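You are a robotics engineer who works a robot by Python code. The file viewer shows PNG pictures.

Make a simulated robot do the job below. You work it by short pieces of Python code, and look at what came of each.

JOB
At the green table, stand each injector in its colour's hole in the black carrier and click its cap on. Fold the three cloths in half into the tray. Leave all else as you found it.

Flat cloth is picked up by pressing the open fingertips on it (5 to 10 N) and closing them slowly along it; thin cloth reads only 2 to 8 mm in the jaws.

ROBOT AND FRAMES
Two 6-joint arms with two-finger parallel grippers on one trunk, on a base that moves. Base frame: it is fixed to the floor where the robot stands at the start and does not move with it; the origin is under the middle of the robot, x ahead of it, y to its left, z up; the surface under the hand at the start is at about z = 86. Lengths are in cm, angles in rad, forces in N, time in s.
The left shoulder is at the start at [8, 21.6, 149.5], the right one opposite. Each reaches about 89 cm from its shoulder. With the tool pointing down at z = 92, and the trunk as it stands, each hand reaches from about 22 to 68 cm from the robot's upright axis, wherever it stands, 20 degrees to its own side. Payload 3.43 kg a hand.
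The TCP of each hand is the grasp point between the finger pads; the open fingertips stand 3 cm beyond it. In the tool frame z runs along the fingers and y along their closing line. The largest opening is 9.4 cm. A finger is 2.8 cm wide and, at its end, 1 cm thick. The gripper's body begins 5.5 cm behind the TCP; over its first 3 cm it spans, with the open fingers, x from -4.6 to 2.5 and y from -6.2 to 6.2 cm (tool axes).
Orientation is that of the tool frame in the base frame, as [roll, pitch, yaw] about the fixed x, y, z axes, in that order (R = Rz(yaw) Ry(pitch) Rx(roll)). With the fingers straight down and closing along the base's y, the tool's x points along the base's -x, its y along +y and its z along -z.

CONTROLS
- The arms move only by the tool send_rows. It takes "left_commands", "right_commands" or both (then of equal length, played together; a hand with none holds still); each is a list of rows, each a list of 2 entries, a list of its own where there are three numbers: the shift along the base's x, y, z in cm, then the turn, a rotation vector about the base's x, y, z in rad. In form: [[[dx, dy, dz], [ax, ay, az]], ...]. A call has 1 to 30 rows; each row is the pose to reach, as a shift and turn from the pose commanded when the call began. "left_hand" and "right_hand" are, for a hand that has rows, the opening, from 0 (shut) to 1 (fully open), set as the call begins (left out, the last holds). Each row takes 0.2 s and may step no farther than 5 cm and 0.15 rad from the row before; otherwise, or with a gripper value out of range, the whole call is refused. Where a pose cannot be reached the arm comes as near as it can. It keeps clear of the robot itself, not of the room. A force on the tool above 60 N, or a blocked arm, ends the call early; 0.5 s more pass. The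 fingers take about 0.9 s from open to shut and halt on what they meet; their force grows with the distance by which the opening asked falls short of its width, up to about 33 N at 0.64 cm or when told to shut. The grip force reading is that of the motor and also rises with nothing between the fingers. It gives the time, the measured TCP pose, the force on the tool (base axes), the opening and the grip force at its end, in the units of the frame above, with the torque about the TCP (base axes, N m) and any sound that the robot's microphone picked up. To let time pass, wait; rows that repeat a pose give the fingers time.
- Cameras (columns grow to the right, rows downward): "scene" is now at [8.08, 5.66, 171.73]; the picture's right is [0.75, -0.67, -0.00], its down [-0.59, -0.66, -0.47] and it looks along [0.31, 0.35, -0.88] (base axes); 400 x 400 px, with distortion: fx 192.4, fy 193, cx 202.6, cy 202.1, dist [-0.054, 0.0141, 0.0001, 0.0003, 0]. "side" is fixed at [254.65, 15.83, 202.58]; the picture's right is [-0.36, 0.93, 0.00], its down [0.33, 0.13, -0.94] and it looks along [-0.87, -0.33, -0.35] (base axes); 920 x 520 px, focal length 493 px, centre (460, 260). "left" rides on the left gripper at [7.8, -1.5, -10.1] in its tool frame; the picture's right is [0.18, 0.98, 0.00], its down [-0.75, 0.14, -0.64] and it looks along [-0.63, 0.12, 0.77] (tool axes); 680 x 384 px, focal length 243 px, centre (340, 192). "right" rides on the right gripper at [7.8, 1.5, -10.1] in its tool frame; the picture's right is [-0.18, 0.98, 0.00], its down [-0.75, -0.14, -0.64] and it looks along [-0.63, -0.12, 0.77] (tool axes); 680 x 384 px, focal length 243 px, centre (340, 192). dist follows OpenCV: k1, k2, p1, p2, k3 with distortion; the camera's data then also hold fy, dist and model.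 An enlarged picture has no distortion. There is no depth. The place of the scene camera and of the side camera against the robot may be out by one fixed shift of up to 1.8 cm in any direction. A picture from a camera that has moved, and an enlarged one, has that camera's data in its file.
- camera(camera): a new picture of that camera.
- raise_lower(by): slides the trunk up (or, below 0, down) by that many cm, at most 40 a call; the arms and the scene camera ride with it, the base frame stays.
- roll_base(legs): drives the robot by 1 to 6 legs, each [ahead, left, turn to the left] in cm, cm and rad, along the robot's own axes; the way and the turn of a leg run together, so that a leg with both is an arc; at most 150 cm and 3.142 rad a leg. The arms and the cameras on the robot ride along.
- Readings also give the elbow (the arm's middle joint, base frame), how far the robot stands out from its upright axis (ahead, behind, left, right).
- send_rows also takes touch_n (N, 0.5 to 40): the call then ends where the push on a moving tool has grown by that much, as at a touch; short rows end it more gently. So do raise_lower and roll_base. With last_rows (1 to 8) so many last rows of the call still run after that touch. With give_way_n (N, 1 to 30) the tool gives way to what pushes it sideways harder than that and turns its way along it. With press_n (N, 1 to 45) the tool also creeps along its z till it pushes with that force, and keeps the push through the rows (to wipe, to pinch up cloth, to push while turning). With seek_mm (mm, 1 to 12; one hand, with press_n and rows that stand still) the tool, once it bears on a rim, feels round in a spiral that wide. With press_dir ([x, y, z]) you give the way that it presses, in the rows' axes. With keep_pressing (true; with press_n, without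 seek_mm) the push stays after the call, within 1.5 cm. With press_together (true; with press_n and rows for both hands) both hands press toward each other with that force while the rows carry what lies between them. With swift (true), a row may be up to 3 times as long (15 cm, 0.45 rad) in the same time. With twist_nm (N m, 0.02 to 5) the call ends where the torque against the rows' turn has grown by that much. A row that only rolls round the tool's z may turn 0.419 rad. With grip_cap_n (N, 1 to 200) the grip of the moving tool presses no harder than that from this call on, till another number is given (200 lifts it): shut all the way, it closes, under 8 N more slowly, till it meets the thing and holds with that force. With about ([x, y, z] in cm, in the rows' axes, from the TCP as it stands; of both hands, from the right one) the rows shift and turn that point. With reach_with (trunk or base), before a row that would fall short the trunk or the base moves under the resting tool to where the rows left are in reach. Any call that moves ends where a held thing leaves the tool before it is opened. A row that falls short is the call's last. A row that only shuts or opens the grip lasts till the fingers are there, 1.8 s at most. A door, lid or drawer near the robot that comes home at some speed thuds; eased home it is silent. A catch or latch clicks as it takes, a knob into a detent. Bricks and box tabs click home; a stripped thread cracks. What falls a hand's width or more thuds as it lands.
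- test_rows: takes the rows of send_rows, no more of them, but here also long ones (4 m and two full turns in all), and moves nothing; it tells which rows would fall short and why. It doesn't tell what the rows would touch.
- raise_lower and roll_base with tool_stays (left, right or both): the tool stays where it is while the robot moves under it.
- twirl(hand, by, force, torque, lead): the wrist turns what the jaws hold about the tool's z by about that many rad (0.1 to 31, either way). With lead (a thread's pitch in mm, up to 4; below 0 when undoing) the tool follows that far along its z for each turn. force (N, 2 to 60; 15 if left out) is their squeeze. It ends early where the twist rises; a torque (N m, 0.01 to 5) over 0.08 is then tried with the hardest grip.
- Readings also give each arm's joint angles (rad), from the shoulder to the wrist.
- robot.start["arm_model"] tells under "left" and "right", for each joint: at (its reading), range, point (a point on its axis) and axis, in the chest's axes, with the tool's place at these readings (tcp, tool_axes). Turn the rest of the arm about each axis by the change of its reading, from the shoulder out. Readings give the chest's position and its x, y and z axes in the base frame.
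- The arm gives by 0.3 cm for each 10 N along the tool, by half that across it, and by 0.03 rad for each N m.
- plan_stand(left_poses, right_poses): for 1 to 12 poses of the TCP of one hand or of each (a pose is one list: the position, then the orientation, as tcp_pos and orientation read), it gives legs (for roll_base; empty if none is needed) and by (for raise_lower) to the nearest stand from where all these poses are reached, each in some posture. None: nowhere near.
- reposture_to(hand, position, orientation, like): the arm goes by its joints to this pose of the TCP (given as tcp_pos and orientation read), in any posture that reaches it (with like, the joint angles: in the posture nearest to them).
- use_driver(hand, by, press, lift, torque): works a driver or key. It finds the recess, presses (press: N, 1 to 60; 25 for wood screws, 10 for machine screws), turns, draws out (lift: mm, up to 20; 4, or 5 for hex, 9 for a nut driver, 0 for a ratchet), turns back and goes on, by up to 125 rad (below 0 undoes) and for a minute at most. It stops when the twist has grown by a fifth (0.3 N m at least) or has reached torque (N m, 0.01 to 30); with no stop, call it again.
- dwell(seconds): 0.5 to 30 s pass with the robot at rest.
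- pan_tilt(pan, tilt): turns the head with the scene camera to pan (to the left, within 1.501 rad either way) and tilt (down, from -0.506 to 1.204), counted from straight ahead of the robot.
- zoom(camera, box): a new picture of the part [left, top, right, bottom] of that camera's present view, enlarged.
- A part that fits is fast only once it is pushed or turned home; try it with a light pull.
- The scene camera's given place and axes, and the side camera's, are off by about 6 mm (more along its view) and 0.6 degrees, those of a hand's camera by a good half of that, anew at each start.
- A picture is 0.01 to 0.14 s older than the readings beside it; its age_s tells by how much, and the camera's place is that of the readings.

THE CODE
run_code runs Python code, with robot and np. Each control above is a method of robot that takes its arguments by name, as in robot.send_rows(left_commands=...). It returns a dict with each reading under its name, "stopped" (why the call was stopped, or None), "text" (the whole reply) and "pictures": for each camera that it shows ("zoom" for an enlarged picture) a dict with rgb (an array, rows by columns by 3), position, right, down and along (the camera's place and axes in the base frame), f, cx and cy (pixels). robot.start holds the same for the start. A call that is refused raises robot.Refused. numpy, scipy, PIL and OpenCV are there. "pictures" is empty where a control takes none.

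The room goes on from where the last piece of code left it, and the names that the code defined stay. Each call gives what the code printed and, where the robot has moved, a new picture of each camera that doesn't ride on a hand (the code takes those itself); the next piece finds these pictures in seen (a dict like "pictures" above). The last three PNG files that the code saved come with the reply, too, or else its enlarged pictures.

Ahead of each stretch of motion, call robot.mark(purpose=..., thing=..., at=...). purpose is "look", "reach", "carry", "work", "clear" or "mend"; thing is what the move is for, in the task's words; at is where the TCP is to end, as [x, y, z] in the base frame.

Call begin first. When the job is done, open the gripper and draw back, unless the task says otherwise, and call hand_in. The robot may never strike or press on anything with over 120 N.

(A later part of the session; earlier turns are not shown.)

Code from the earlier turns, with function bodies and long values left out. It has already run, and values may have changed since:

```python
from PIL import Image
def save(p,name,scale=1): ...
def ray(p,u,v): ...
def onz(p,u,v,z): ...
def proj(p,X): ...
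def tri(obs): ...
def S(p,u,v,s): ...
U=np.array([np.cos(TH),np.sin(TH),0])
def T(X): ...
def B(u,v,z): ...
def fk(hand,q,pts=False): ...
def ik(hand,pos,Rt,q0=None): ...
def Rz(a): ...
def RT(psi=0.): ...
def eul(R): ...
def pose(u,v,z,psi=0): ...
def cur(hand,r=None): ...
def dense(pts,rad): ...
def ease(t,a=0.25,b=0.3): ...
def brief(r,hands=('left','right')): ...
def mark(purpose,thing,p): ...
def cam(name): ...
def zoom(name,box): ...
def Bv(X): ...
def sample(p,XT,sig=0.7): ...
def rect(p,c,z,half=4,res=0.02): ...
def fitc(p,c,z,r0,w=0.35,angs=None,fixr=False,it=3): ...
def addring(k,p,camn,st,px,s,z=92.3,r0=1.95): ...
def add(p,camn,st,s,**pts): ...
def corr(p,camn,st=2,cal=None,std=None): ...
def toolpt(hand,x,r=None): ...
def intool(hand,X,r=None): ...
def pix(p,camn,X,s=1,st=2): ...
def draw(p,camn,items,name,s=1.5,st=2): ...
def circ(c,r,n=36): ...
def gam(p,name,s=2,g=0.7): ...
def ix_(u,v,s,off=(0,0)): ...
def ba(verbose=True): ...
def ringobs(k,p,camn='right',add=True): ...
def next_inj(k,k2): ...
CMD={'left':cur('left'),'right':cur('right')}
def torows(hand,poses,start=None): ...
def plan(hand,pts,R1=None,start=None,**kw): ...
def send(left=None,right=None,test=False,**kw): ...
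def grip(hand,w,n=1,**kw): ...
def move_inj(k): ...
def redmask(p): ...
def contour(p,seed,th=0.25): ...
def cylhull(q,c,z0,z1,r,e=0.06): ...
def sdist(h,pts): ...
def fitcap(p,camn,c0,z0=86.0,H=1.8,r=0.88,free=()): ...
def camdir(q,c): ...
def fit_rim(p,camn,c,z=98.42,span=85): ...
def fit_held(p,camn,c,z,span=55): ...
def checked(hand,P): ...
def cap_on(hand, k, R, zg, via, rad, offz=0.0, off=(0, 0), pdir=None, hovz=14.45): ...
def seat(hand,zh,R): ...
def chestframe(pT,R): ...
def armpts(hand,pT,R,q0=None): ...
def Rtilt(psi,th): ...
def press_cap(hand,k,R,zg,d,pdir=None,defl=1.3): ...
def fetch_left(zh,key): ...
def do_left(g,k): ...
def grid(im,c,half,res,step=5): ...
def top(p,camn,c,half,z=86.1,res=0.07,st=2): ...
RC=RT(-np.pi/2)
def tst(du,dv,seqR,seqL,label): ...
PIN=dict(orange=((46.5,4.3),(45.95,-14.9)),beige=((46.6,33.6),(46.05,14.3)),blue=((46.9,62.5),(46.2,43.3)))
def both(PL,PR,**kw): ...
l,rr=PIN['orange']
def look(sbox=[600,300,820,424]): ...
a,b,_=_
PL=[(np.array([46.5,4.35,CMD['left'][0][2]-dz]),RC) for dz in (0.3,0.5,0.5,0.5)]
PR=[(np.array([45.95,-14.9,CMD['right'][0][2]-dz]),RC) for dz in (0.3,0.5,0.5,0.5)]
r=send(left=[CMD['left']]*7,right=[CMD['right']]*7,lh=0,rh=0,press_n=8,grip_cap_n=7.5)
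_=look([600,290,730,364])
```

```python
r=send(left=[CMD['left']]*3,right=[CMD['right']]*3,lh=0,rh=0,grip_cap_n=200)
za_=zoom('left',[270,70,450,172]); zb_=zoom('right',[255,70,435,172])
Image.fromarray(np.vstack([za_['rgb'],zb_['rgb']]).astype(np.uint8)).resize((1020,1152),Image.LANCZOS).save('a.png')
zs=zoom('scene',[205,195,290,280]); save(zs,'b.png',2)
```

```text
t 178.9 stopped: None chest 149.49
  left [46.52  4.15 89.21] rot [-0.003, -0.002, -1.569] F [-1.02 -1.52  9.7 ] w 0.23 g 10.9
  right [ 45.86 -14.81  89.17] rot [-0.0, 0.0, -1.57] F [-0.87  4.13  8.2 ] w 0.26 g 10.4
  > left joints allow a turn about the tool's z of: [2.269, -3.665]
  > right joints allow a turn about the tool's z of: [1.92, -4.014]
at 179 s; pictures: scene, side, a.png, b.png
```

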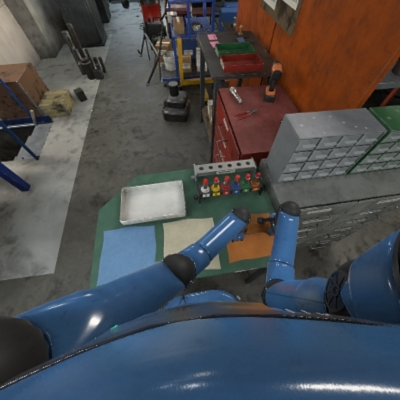

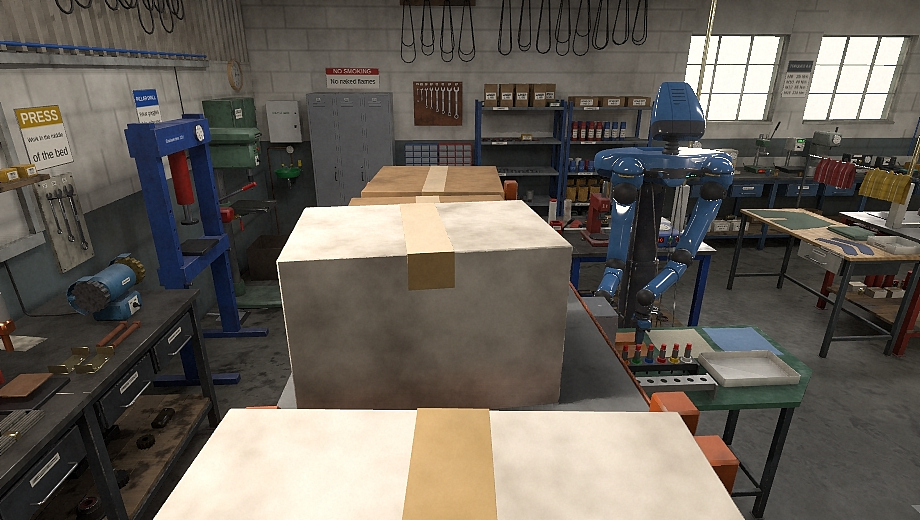

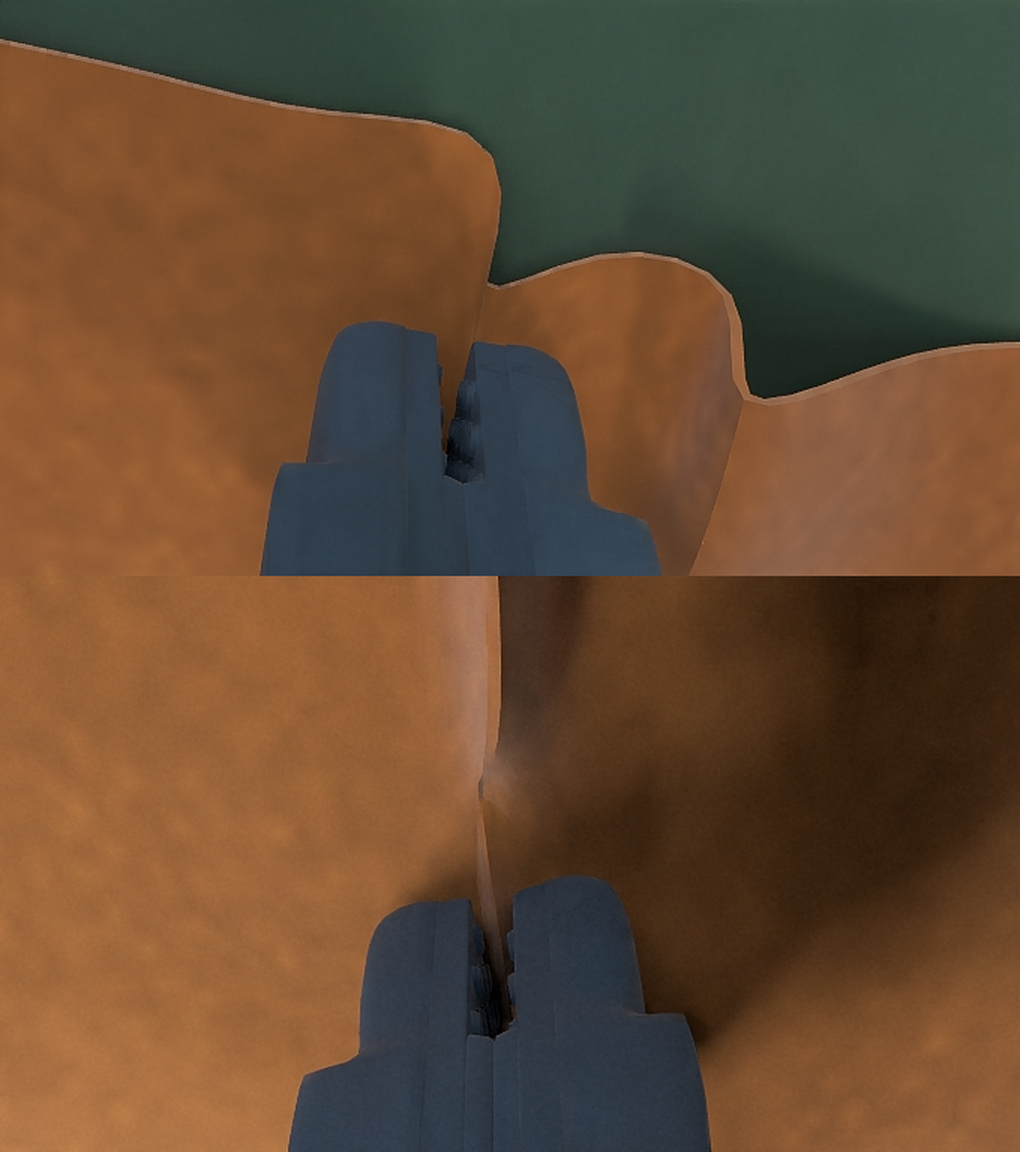

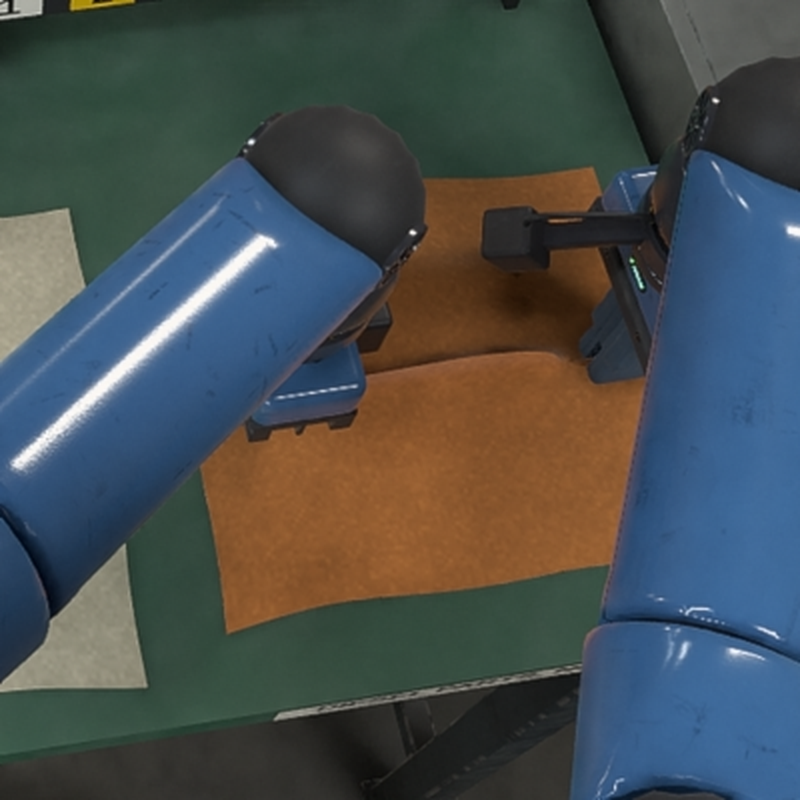

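```python
cl,cr=CMD['left'][0].copy(),CMD['right'][0].copy()
PL=plan('left',[[cl[0],cl[1],97.5]],RC,n=8); PR=plan('right',[[cr[0],cr[1],97.5]],RC,n=8)
mark('work','orange cloth',[cr[0],cr[1],97])
r=both(PL,PR)
_=look([600,280,730,354])
```

```text
t 180.8 stopped: None chest 149.48
  left [46.53  4.25 97.06] rot [-0.001, 0.004, -1.569] F [-0.64 -1.9  -2.5 ] w 0.2 g 11.1
  right [ 45.97 -14.89  97.21] rot [0.001, 0.002, -1.57] F [1.7 2.3 0.2] w 0.26 g 10.3
  > left joints allow a turn about the tool's z of: [2.269, -3.665]
  > right joints allow a turn about the tool's z of: [1.92, -4.014]
at 181 s; pictures: scene, side, a.png, b.png
```

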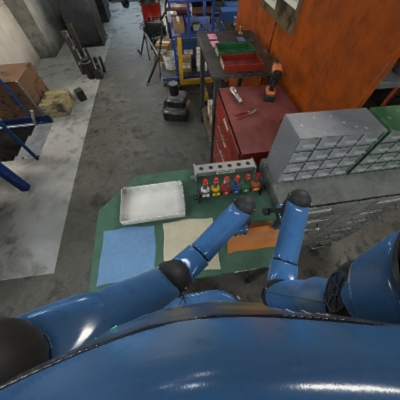

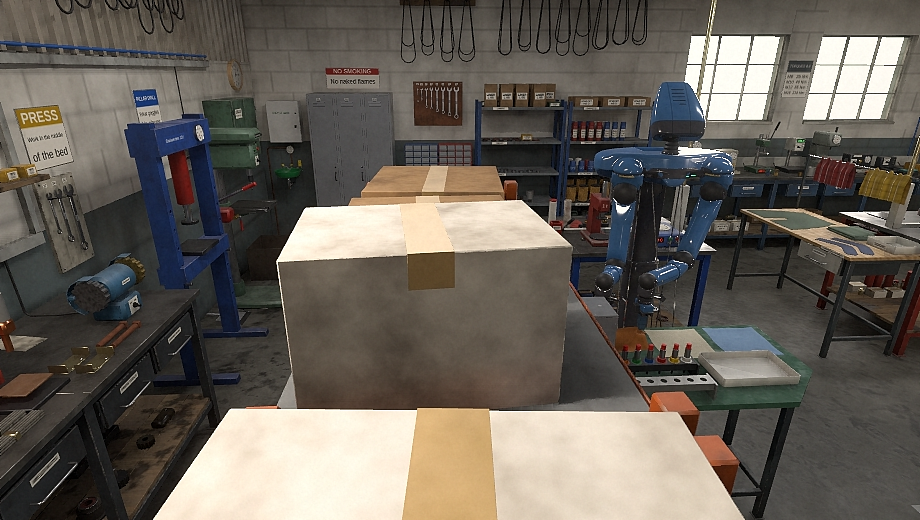

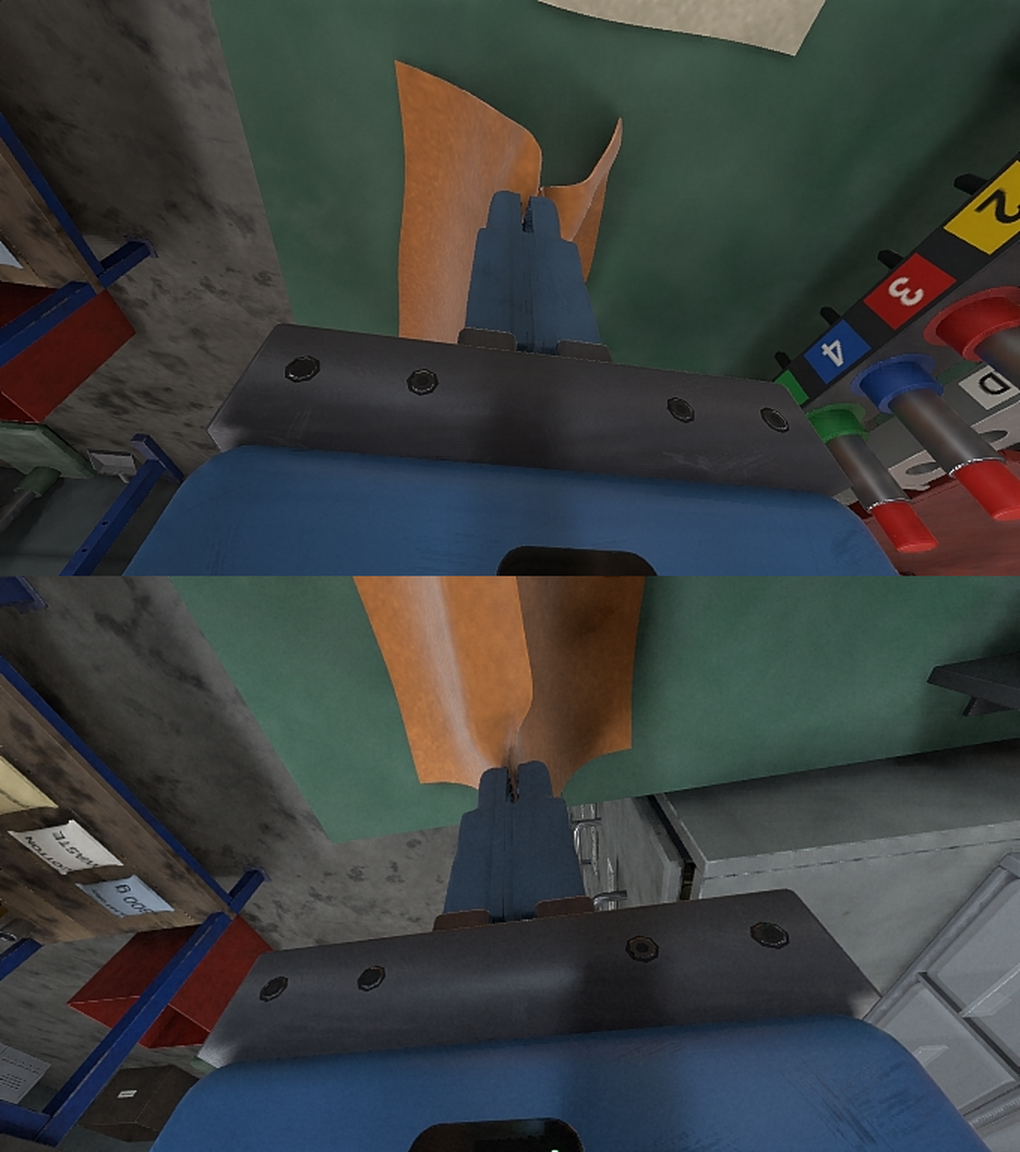

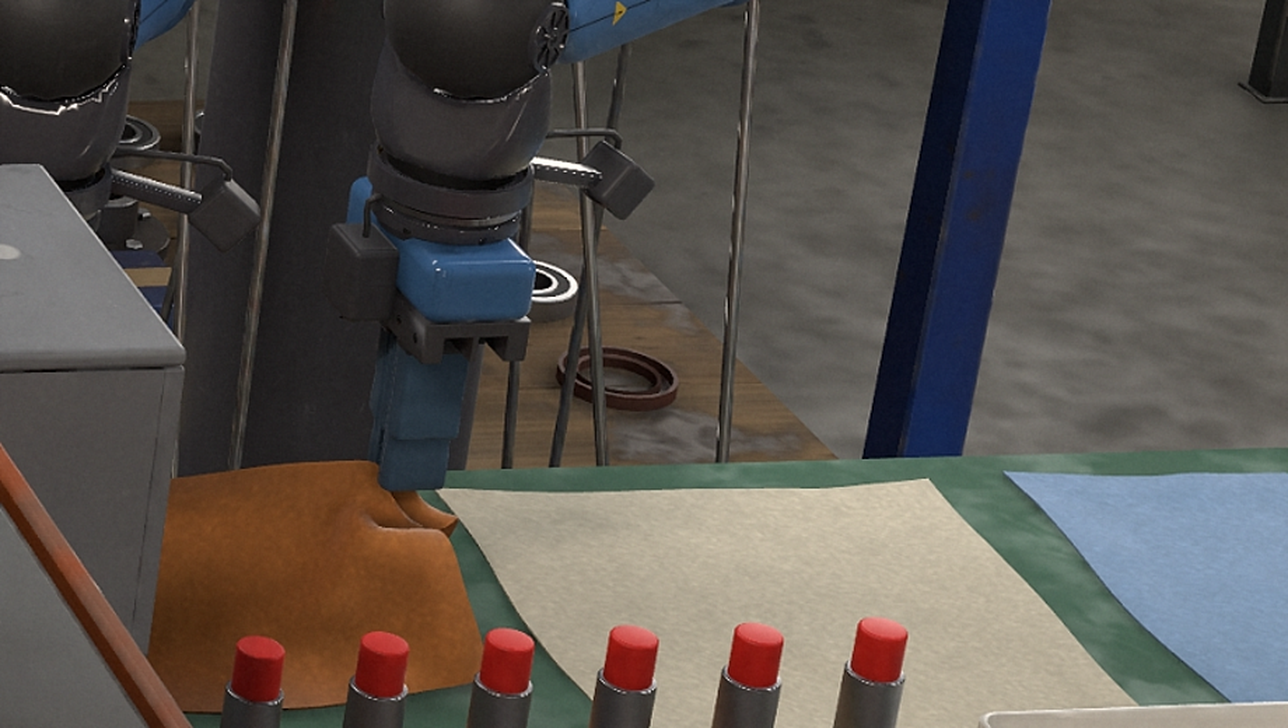

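```python
for h in ('left','right'): CMD[h]=(cur(h)[0],CMD[h][1])
def tip(h,pose=None):
    p,R=CMD[h] if pose is None else pose; return p+3*T(R[:,2])
def tiltof(R): z=T(R[:,2]); return np.arctan2(z[0],-z[2])
def pair(pts,th1,half1=None,rad=4,step=3.0,n=None,tspan=(0,1),ea=(0.25,0.3)):
    tl,tr=tip('left'),tip('right'); c0=(tl+tr)/2; h0=(tl-tr)/2; th0=tiltof(CMD['right'][1])
    h1=h0 if half1 is None else np.array(half1,float)
    D=dense([c0]+list(pts),rad); s=np.r_[0,np.cumsum(np.linalg.norm(np.diff(D,axis=0),axis=1))]; L=s[-1]
    if n is None: n=int(max(2,np.ceil(L/step/0.75)))
    PL=[];PR=[]
    for i in range(1,n+1):
        f=ease(i/n,*ea); c=np.array([np.interp(f*L,s,D[:,k]) for k in range(3)])
        g=np.clip((f-tspan[0])/(tspan[1]-tspan[0]),0,1); R=Rtilt(-np.pi/2,th0+(th1-th0)*g); hv=h0+(h1-h0)*f; o=3*T(R[:,2])
        PL.append((c+hv-o,R)); PR.append((c-hv-o,R))
    return PL,PR
TH25=np.deg2rad(25)
hl=np.linalg.norm(tip('left')-tip('right'))/2; print(hl)
PL,PR=pair([[47,-5.3,100.8],[53,15,102.2],[57,38,102.3],[76,40.35,102.3]],TH25,half1=[0,hl,0],rad=[3,8,8],step=3.4,tspan=(0.0,0.4),ea=(0.2,0.3)); print(len(PL))
mark('carry','orange cloth',PR[-1][0])
r=both(PL,PR)
_=look([680,290,830,400])
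zs=zoom('scene',[105,150,215,260]); save(zs,'c.png',2)
```

```text
9.574159232016147
27
t 186.8 stopped: None chest 149.48
  left [ 74.79  50.   105.01] rot [0.345, -0.337, -1.546] F [-0.99 -0.98 -1.3 ] w 0.2 g 10.8
  right [ 74.68  30.87 104.99] rot [0.338, -0.338, -1.546] F [4.23 1.82 1.  ] w 0.26 g 10.0
  > left joints allow a turn about the tool's z of: [1.222, -4.538]
  > right joints allow a turn about the tool's z of: [0.873, -5.061]
at 188 s; pictures: scene, side, a.png, b.png, c.png
```

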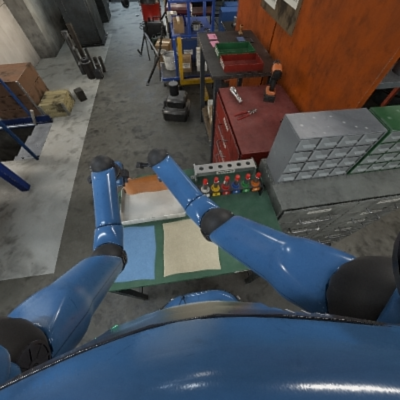

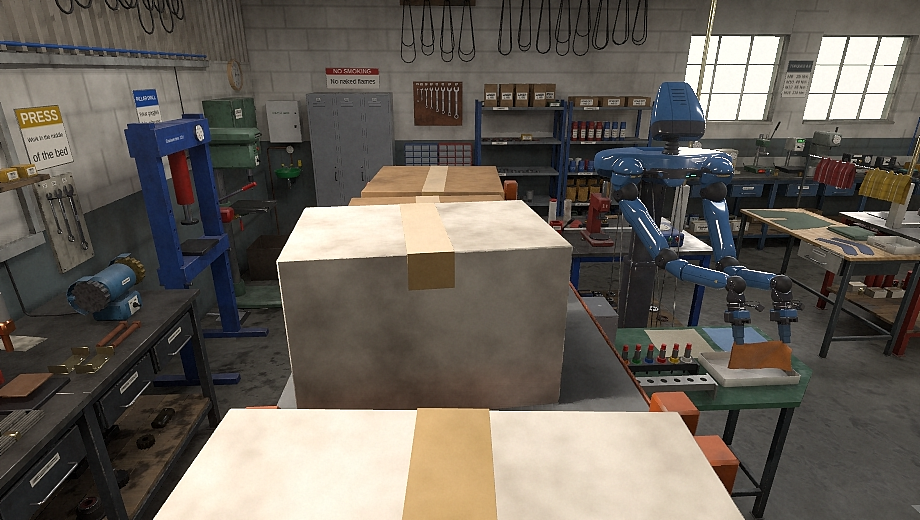

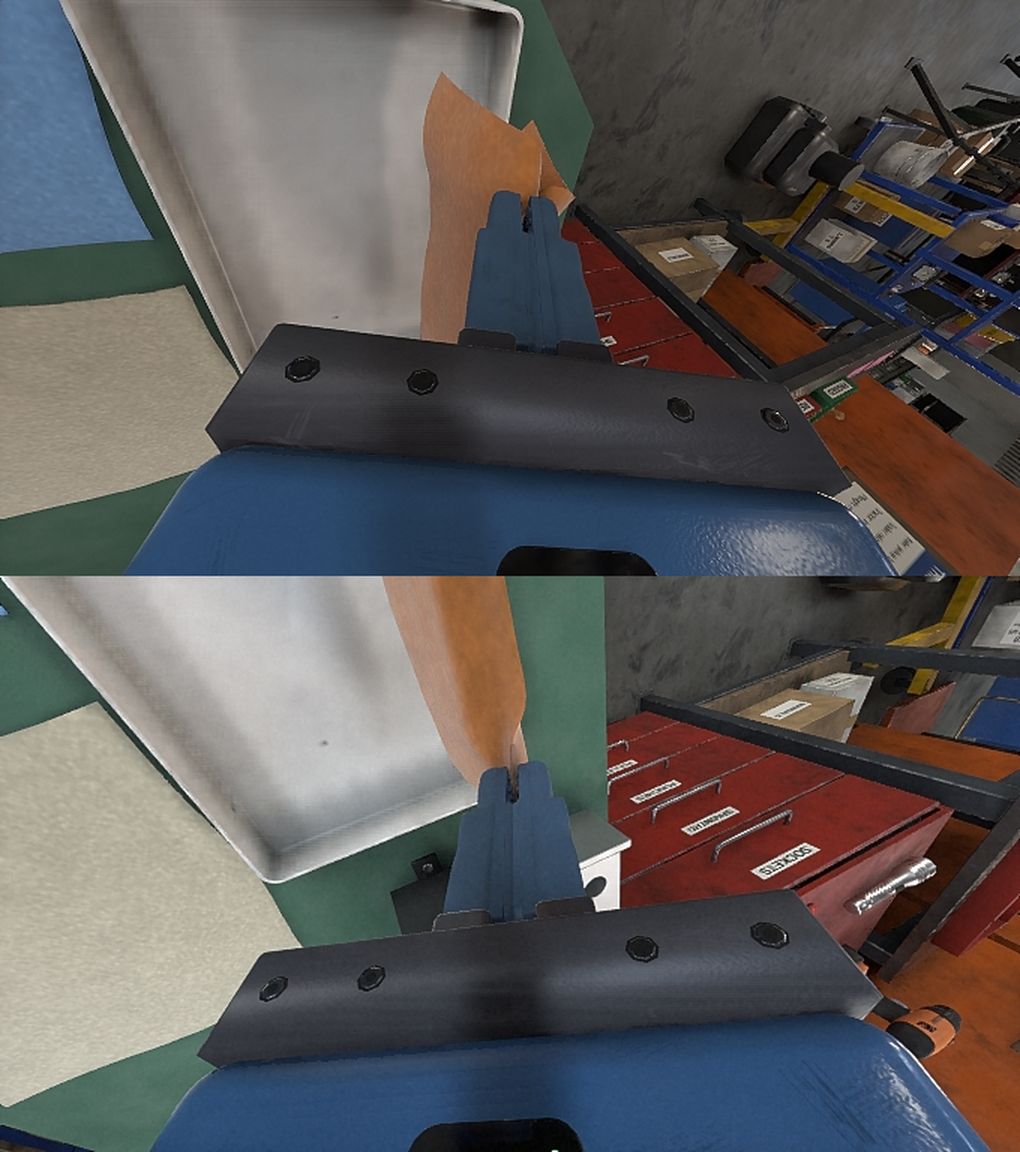

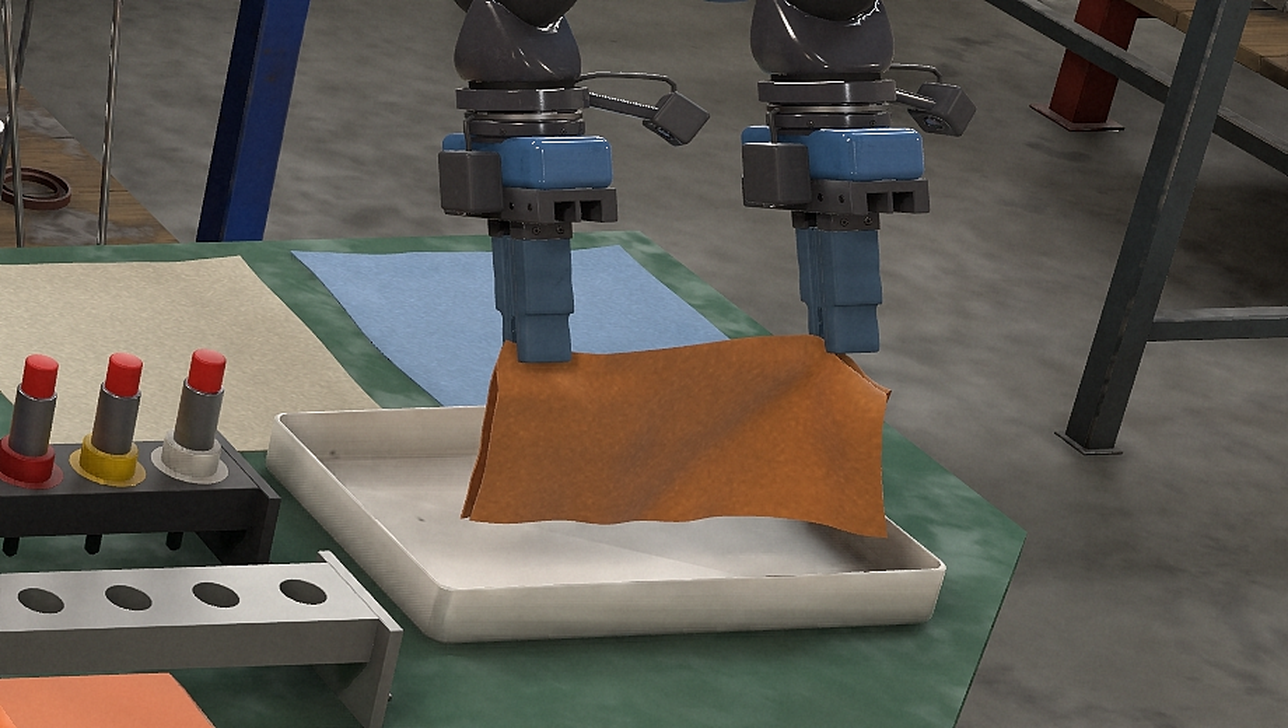

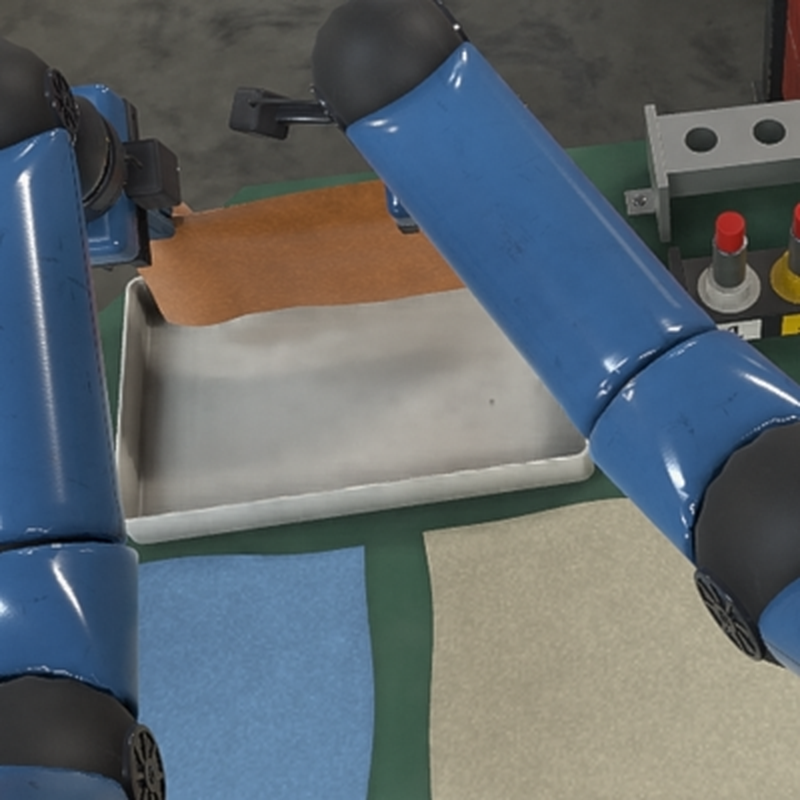

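```python
a,b,z=_
def tr_(*obs): X,e=tri([(corr(p,cn),*ix_(u,v,s)) for p,cn,u,v,s in obs]); return T(X),np.round(e,2)
print('far-left corner',tr_((a,'left',533,120,1.5),(z,'side',887,537,1.4)))
print('near-left corner',tr_((a,'left',442,72,1.5),(zs,'scene',137,268,2)))
def onu(p,cn,u,v,s,uu):
    o,d=ray(corr(p,cn),*ix_(u,v,s)); return T(o+d*(uu-o@U)/(d@U))
for uu in (75,76,77,78): print(uu,[onu(z,'side',*q,1.4,uu) for q in ((462,517),(600,524),(750,517))],[onu(zs,'scene',*q,2,uu) for q in ((190,325),(330,305),(455,290))])
print(tip('left'),tip('right'))
```

```text
far-left corner (array([81.51, 51.24, 92.64]), array([0.03, 0.03]))
near-left corner (array([75.25, 53.35, 96.94]), array([1.27, 1.27]))
75 [array([75.  , 29.03, 90.69]), array([75.  , 38.06, 89.81]), array([75.  , 47.7 , 89.93])] [array([75.  , 50.9 , 91.68]), array([75.  , 41.07, 91.93]), array([75.  , 32.24, 91.81])]
76 [array([76.  , 28.3 , 91.37]), array([76.  , 37.27, 90.5 ]), array([76.  , 46.86, 90.62])] [array([76.  , 51.39, 90.24]), array([76.  , 41.38, 90.5 ]), array([76.  , 32.4 , 90.37])]
77 [array([77.  , 27.57, 92.05]), array([77.  , 36.49, 91.19]), array([77.  , 46.02, 91.31])] [array([77.  , 51.87, 88.8 ]), array([77.  , 41.69, 89.06]), array([77.  , 32.56, 88.94])]
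78 [array([78.  , 26.84, 92.73]), array([78.  , 35.71, 91.88]), array([78.  , 45.18, 91.99])] [array([78.  , 52.35, 87.36]), array([78.  , 42.01, 87.63]), array([78.  , 32.71, 87.5 ])]
[ 76.    49.92 102.3 ] [ 76.    30.78 102.3 ]
at 188 s; pictures: none, as the robot has not moved
```

```python
vc=40.35
PL,PR=pair([[77.8,vc,100.4],[77.5,vc,98.2],[70.4,vc,93.2],[66.0,vc,87.4]],np.deg2rad(14),rad=[1.5,1.5,4],step=1.5,tspan=(0.45,1.0)); print(len(PL))
mark('work','orange cloth',PR[-1][0])
r=both(PL,PR)
_=look([680,310,830,400])
zs=zoom('scene',[105,160,215,270]); save(zs,'c.png',2)
```

```text
19
t 191.9 stopped: None chest 149.49
  left [65.3  49.96 90.28] rot [0.201, -0.19, -1.562] F [ 0.13  0.05 -0.9 ] w 0.2 g 11.1
  right [65.25 30.82 90.3 ] rot [0.192, -0.192, -1.562] F [2.31 0.49 3.  ] w 0.26 g 10.6
  > left joints allow a turn about the tool's z of: [1.222, -4.538]
  > right joints allow a turn about the tool's z of: [0.698, -5.061]
at 192 s; pictures: scene, side, a.png, b.png, c.png
```

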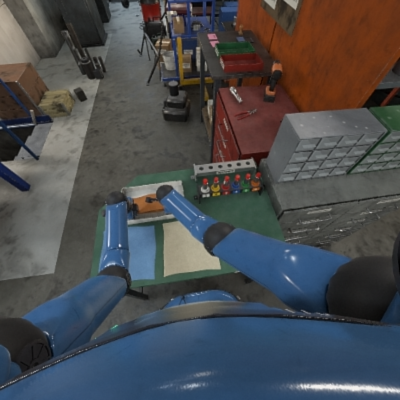

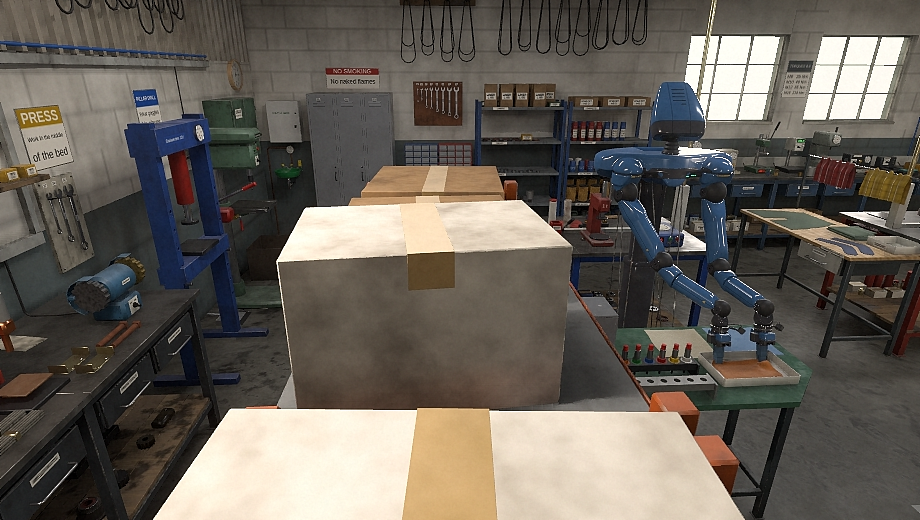

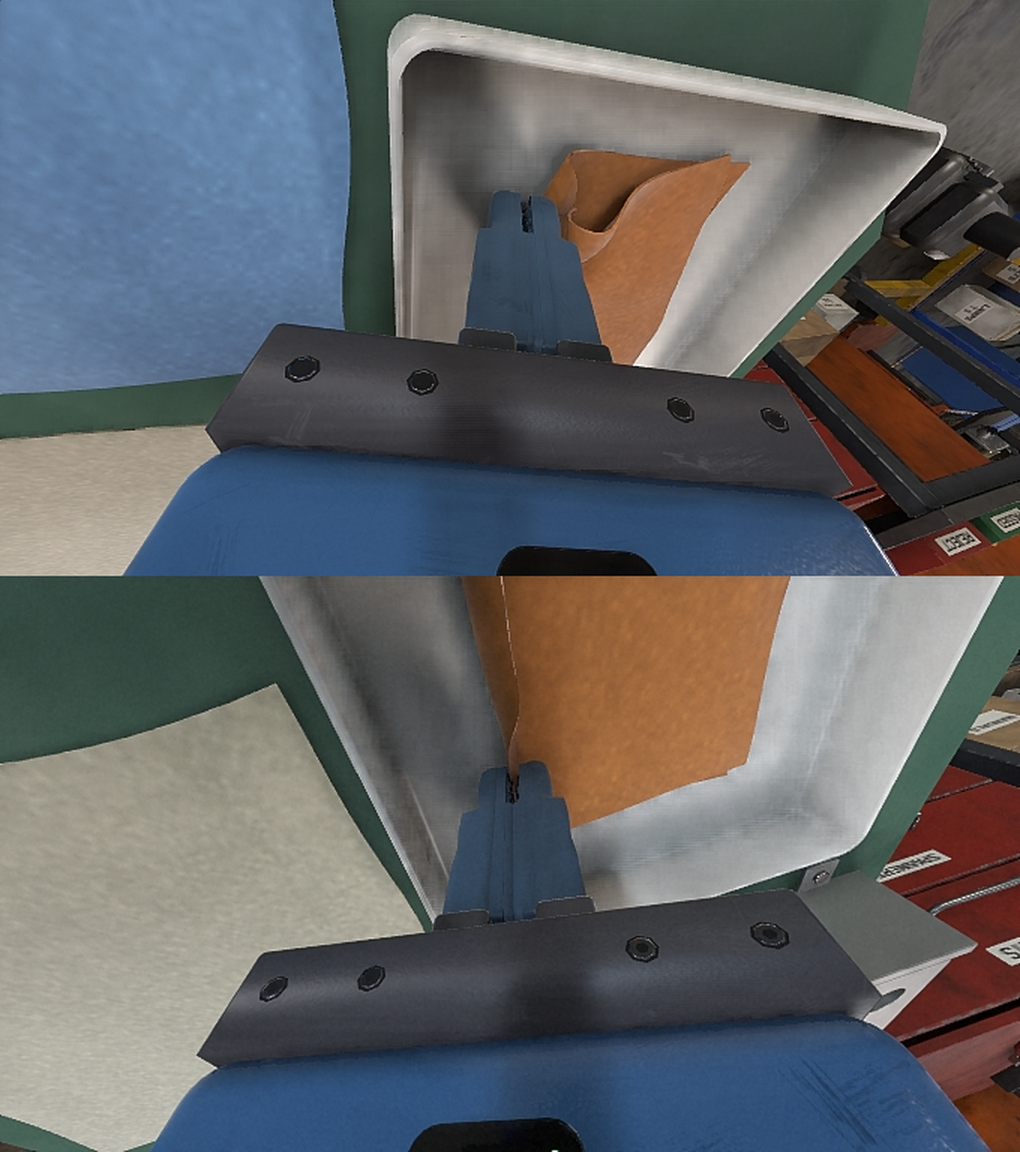

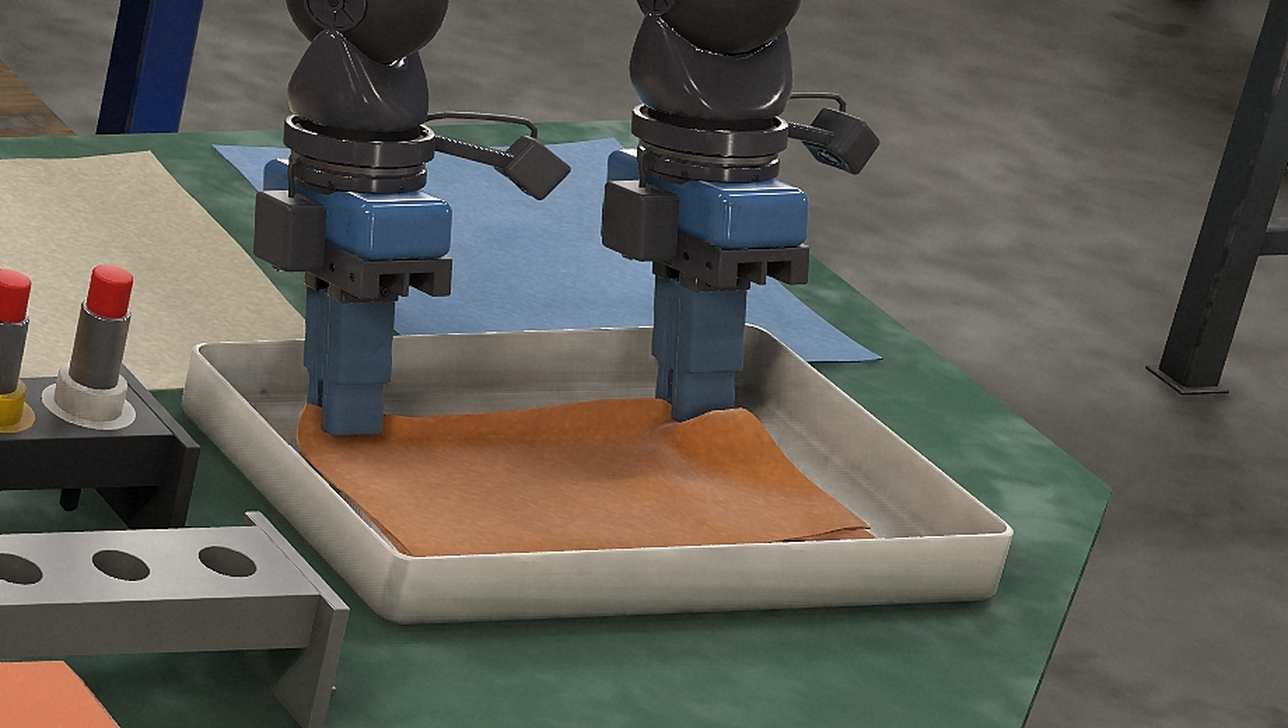

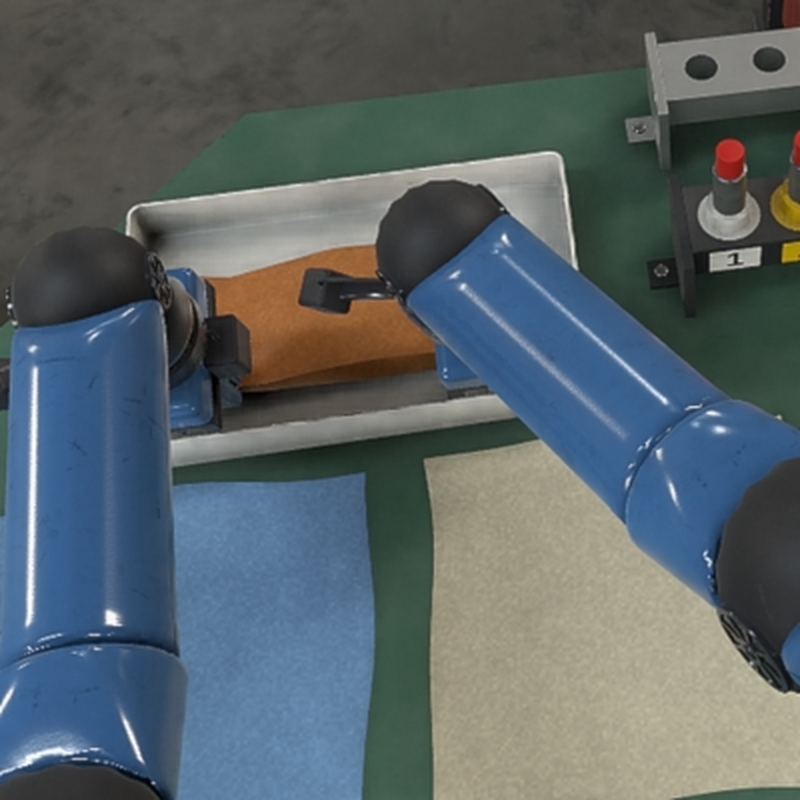

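```python
mark('clear','orange cloth',CMD['right'][0]+[-1,0,7])
r=send(left=[CMD['left']],right=[CMD['right']],lh=1.8,rh=1.8)
PL,PR=pair([[65.6,vc,91.5],[64.0,vc-0.5,95]],np.deg2rad(12),rad=2,n=6)
r=both(PL,PR)
_=look([680,320,830,400])
zs=zoom('scene',[105,160,215,270]); save(zs,'c.png',2)
```

```text
t 192.8 stopped: None chest 149.48
  left [65.23 50.01 90.23] rot [0.2, -0.192, -1.561] F [ 0.12  0.5  -0.8 ] w 1.82 g 0.1
  right [65.3  30.83 90.32] rot [0.192, -0.192, -1.562] F [3.72 1.17 2.1 ] w 1.78 g 0.0
  > left joints allow a turn about the tool's z of: [1.222, -4.538]
  > right joints allow a turn about the tool's z of: [0.698, -5.061]
t 194.5 stopped: None chest 149.48
  left [63.41 49.46 97.87] rot [0.172, -0.161, -1.564] F [-0.65  0.51 -1.8 ] w 1.82 g 0.1
  right [63.32 30.27 97.93] rot [0.166, -0.163, -1.563] F [ 2.26 -0.59 -0.7 ] w 1.78 g 0.0
  > left joints allow a turn about the tool's z of: [1.222, -4.538]
  > right joints allow a turn about the tool's z of: [0.873, -5.061]
at 194 s; pictures: scene, side, a.png, b.png, c.png
```

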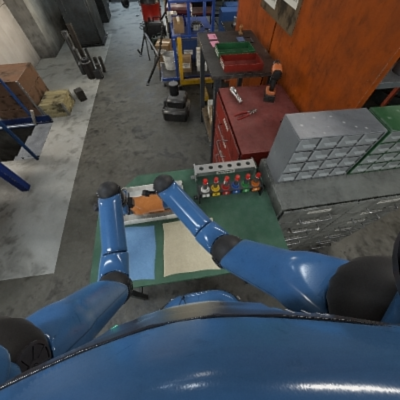

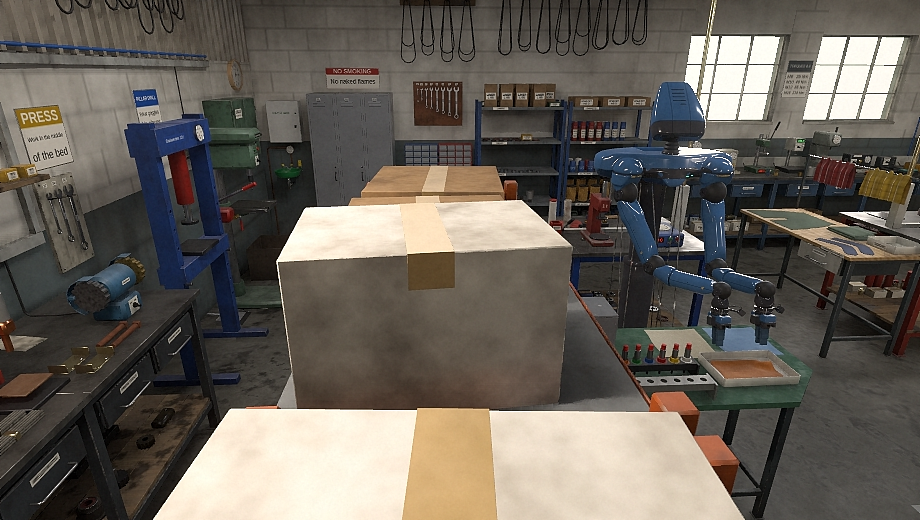

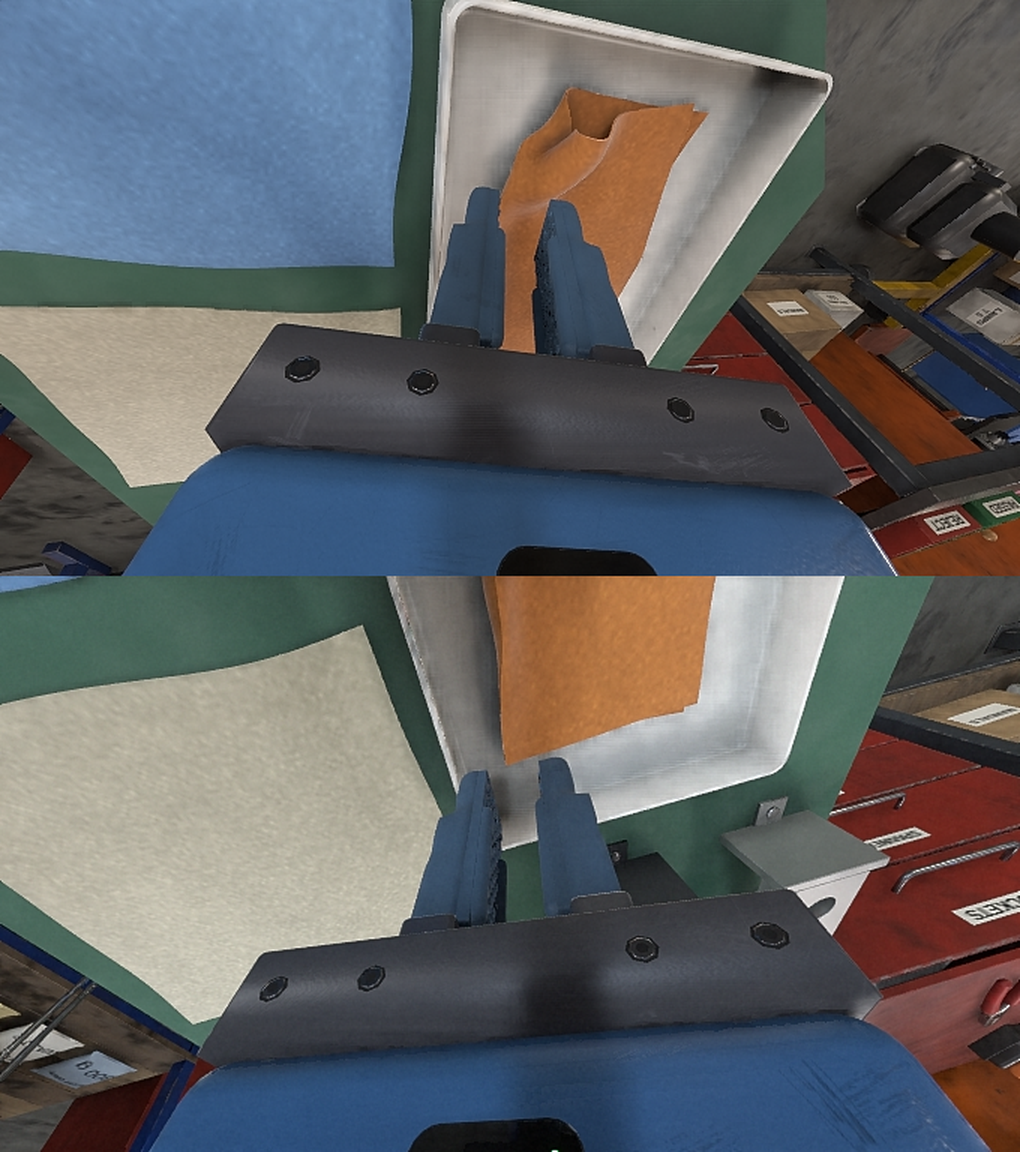

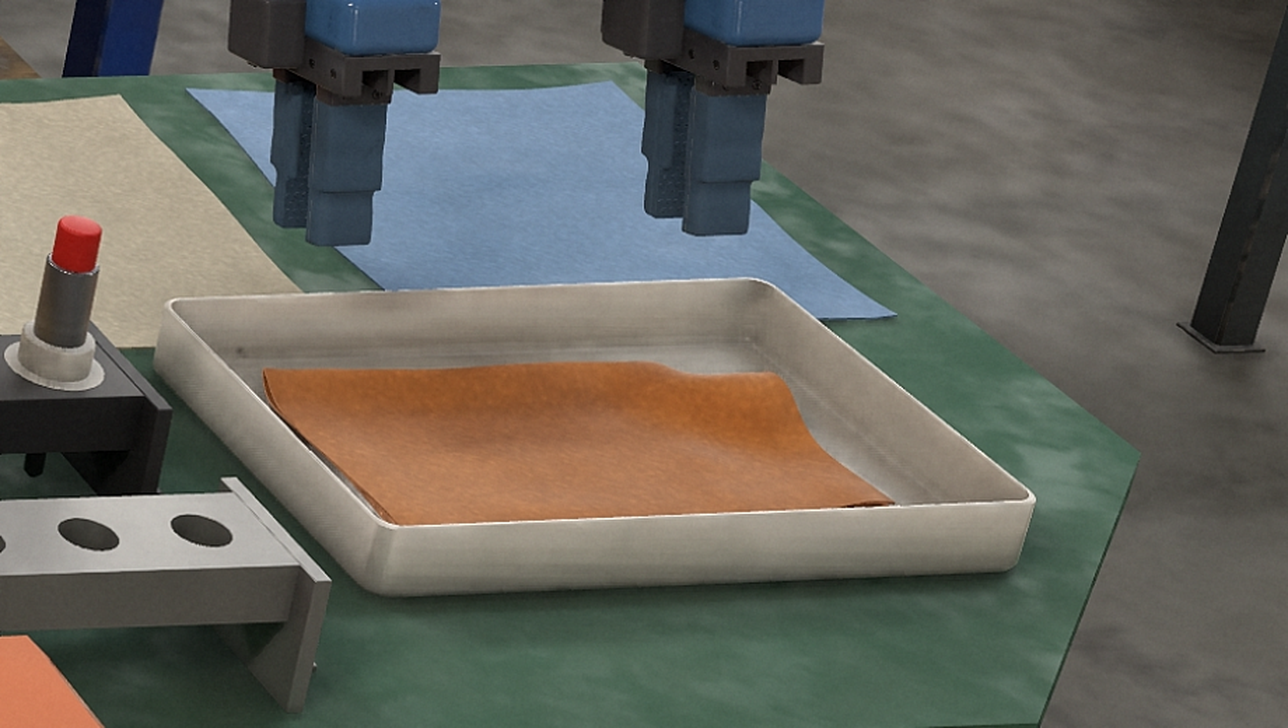

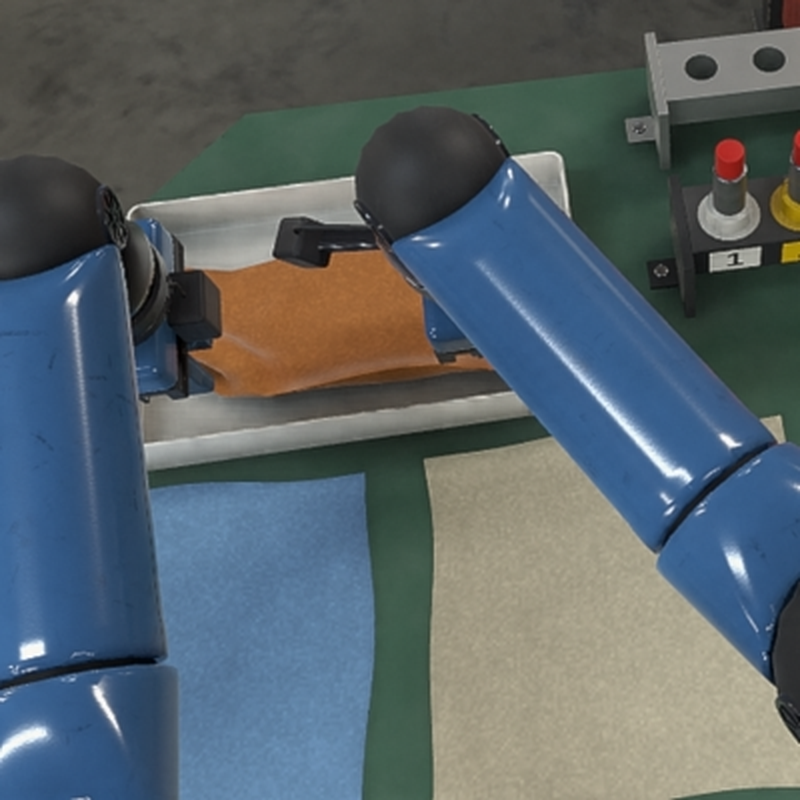

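```python
a,b,z=_
print('right end of fold',tr_((b,'right',506,188,1.5),(z,'side',265,369,1.4)))
print('left loop top',tr_((a,'left',606,137,1.5),(z,'side',777,375,1.4)))
print('left corners',T(onz(corr(a,'left'),*ix_(694,104,1.5),86.7)),T(onz(corr(a,'left'),*ix_(708,111,1.5),86.5)),'left base',T(onz(corr(a,'left'),*ix_(570,88,1.5),86.5)))
print('right corners',T(onz(corr(b,'right'),*ix_(696,128,1.5),86.7)),T(onz(corr(b,'right'),*ix_(685,134,1.5),86.5)))
za_=zoom('left',[300,40,500,153]); save(za_,'a.png',1.8)
zb_=zoom('right',[270,0,500,140]); save(zb_,'b.png',1.8)
zq=zoom('side',[705,350,795,395]); save(zq,'c.png',1.5)
```

```text
right end of fold (array([64.48, 28.44, 87.62]), array([0., 0.]))
left loop top (array([69.45, 51.64, 89.47]), array([0.24, 0.24]))
left corners [76.1  53.56 86.7 ] [77.47 53.29 86.5 ] left base [68.19 53.24 86.5 ]
right corners [76.9  28.61 86.7 ] [76.34 28.34 86.5 ]
at 194 s; pictures: a.png, b.png, c.png
```

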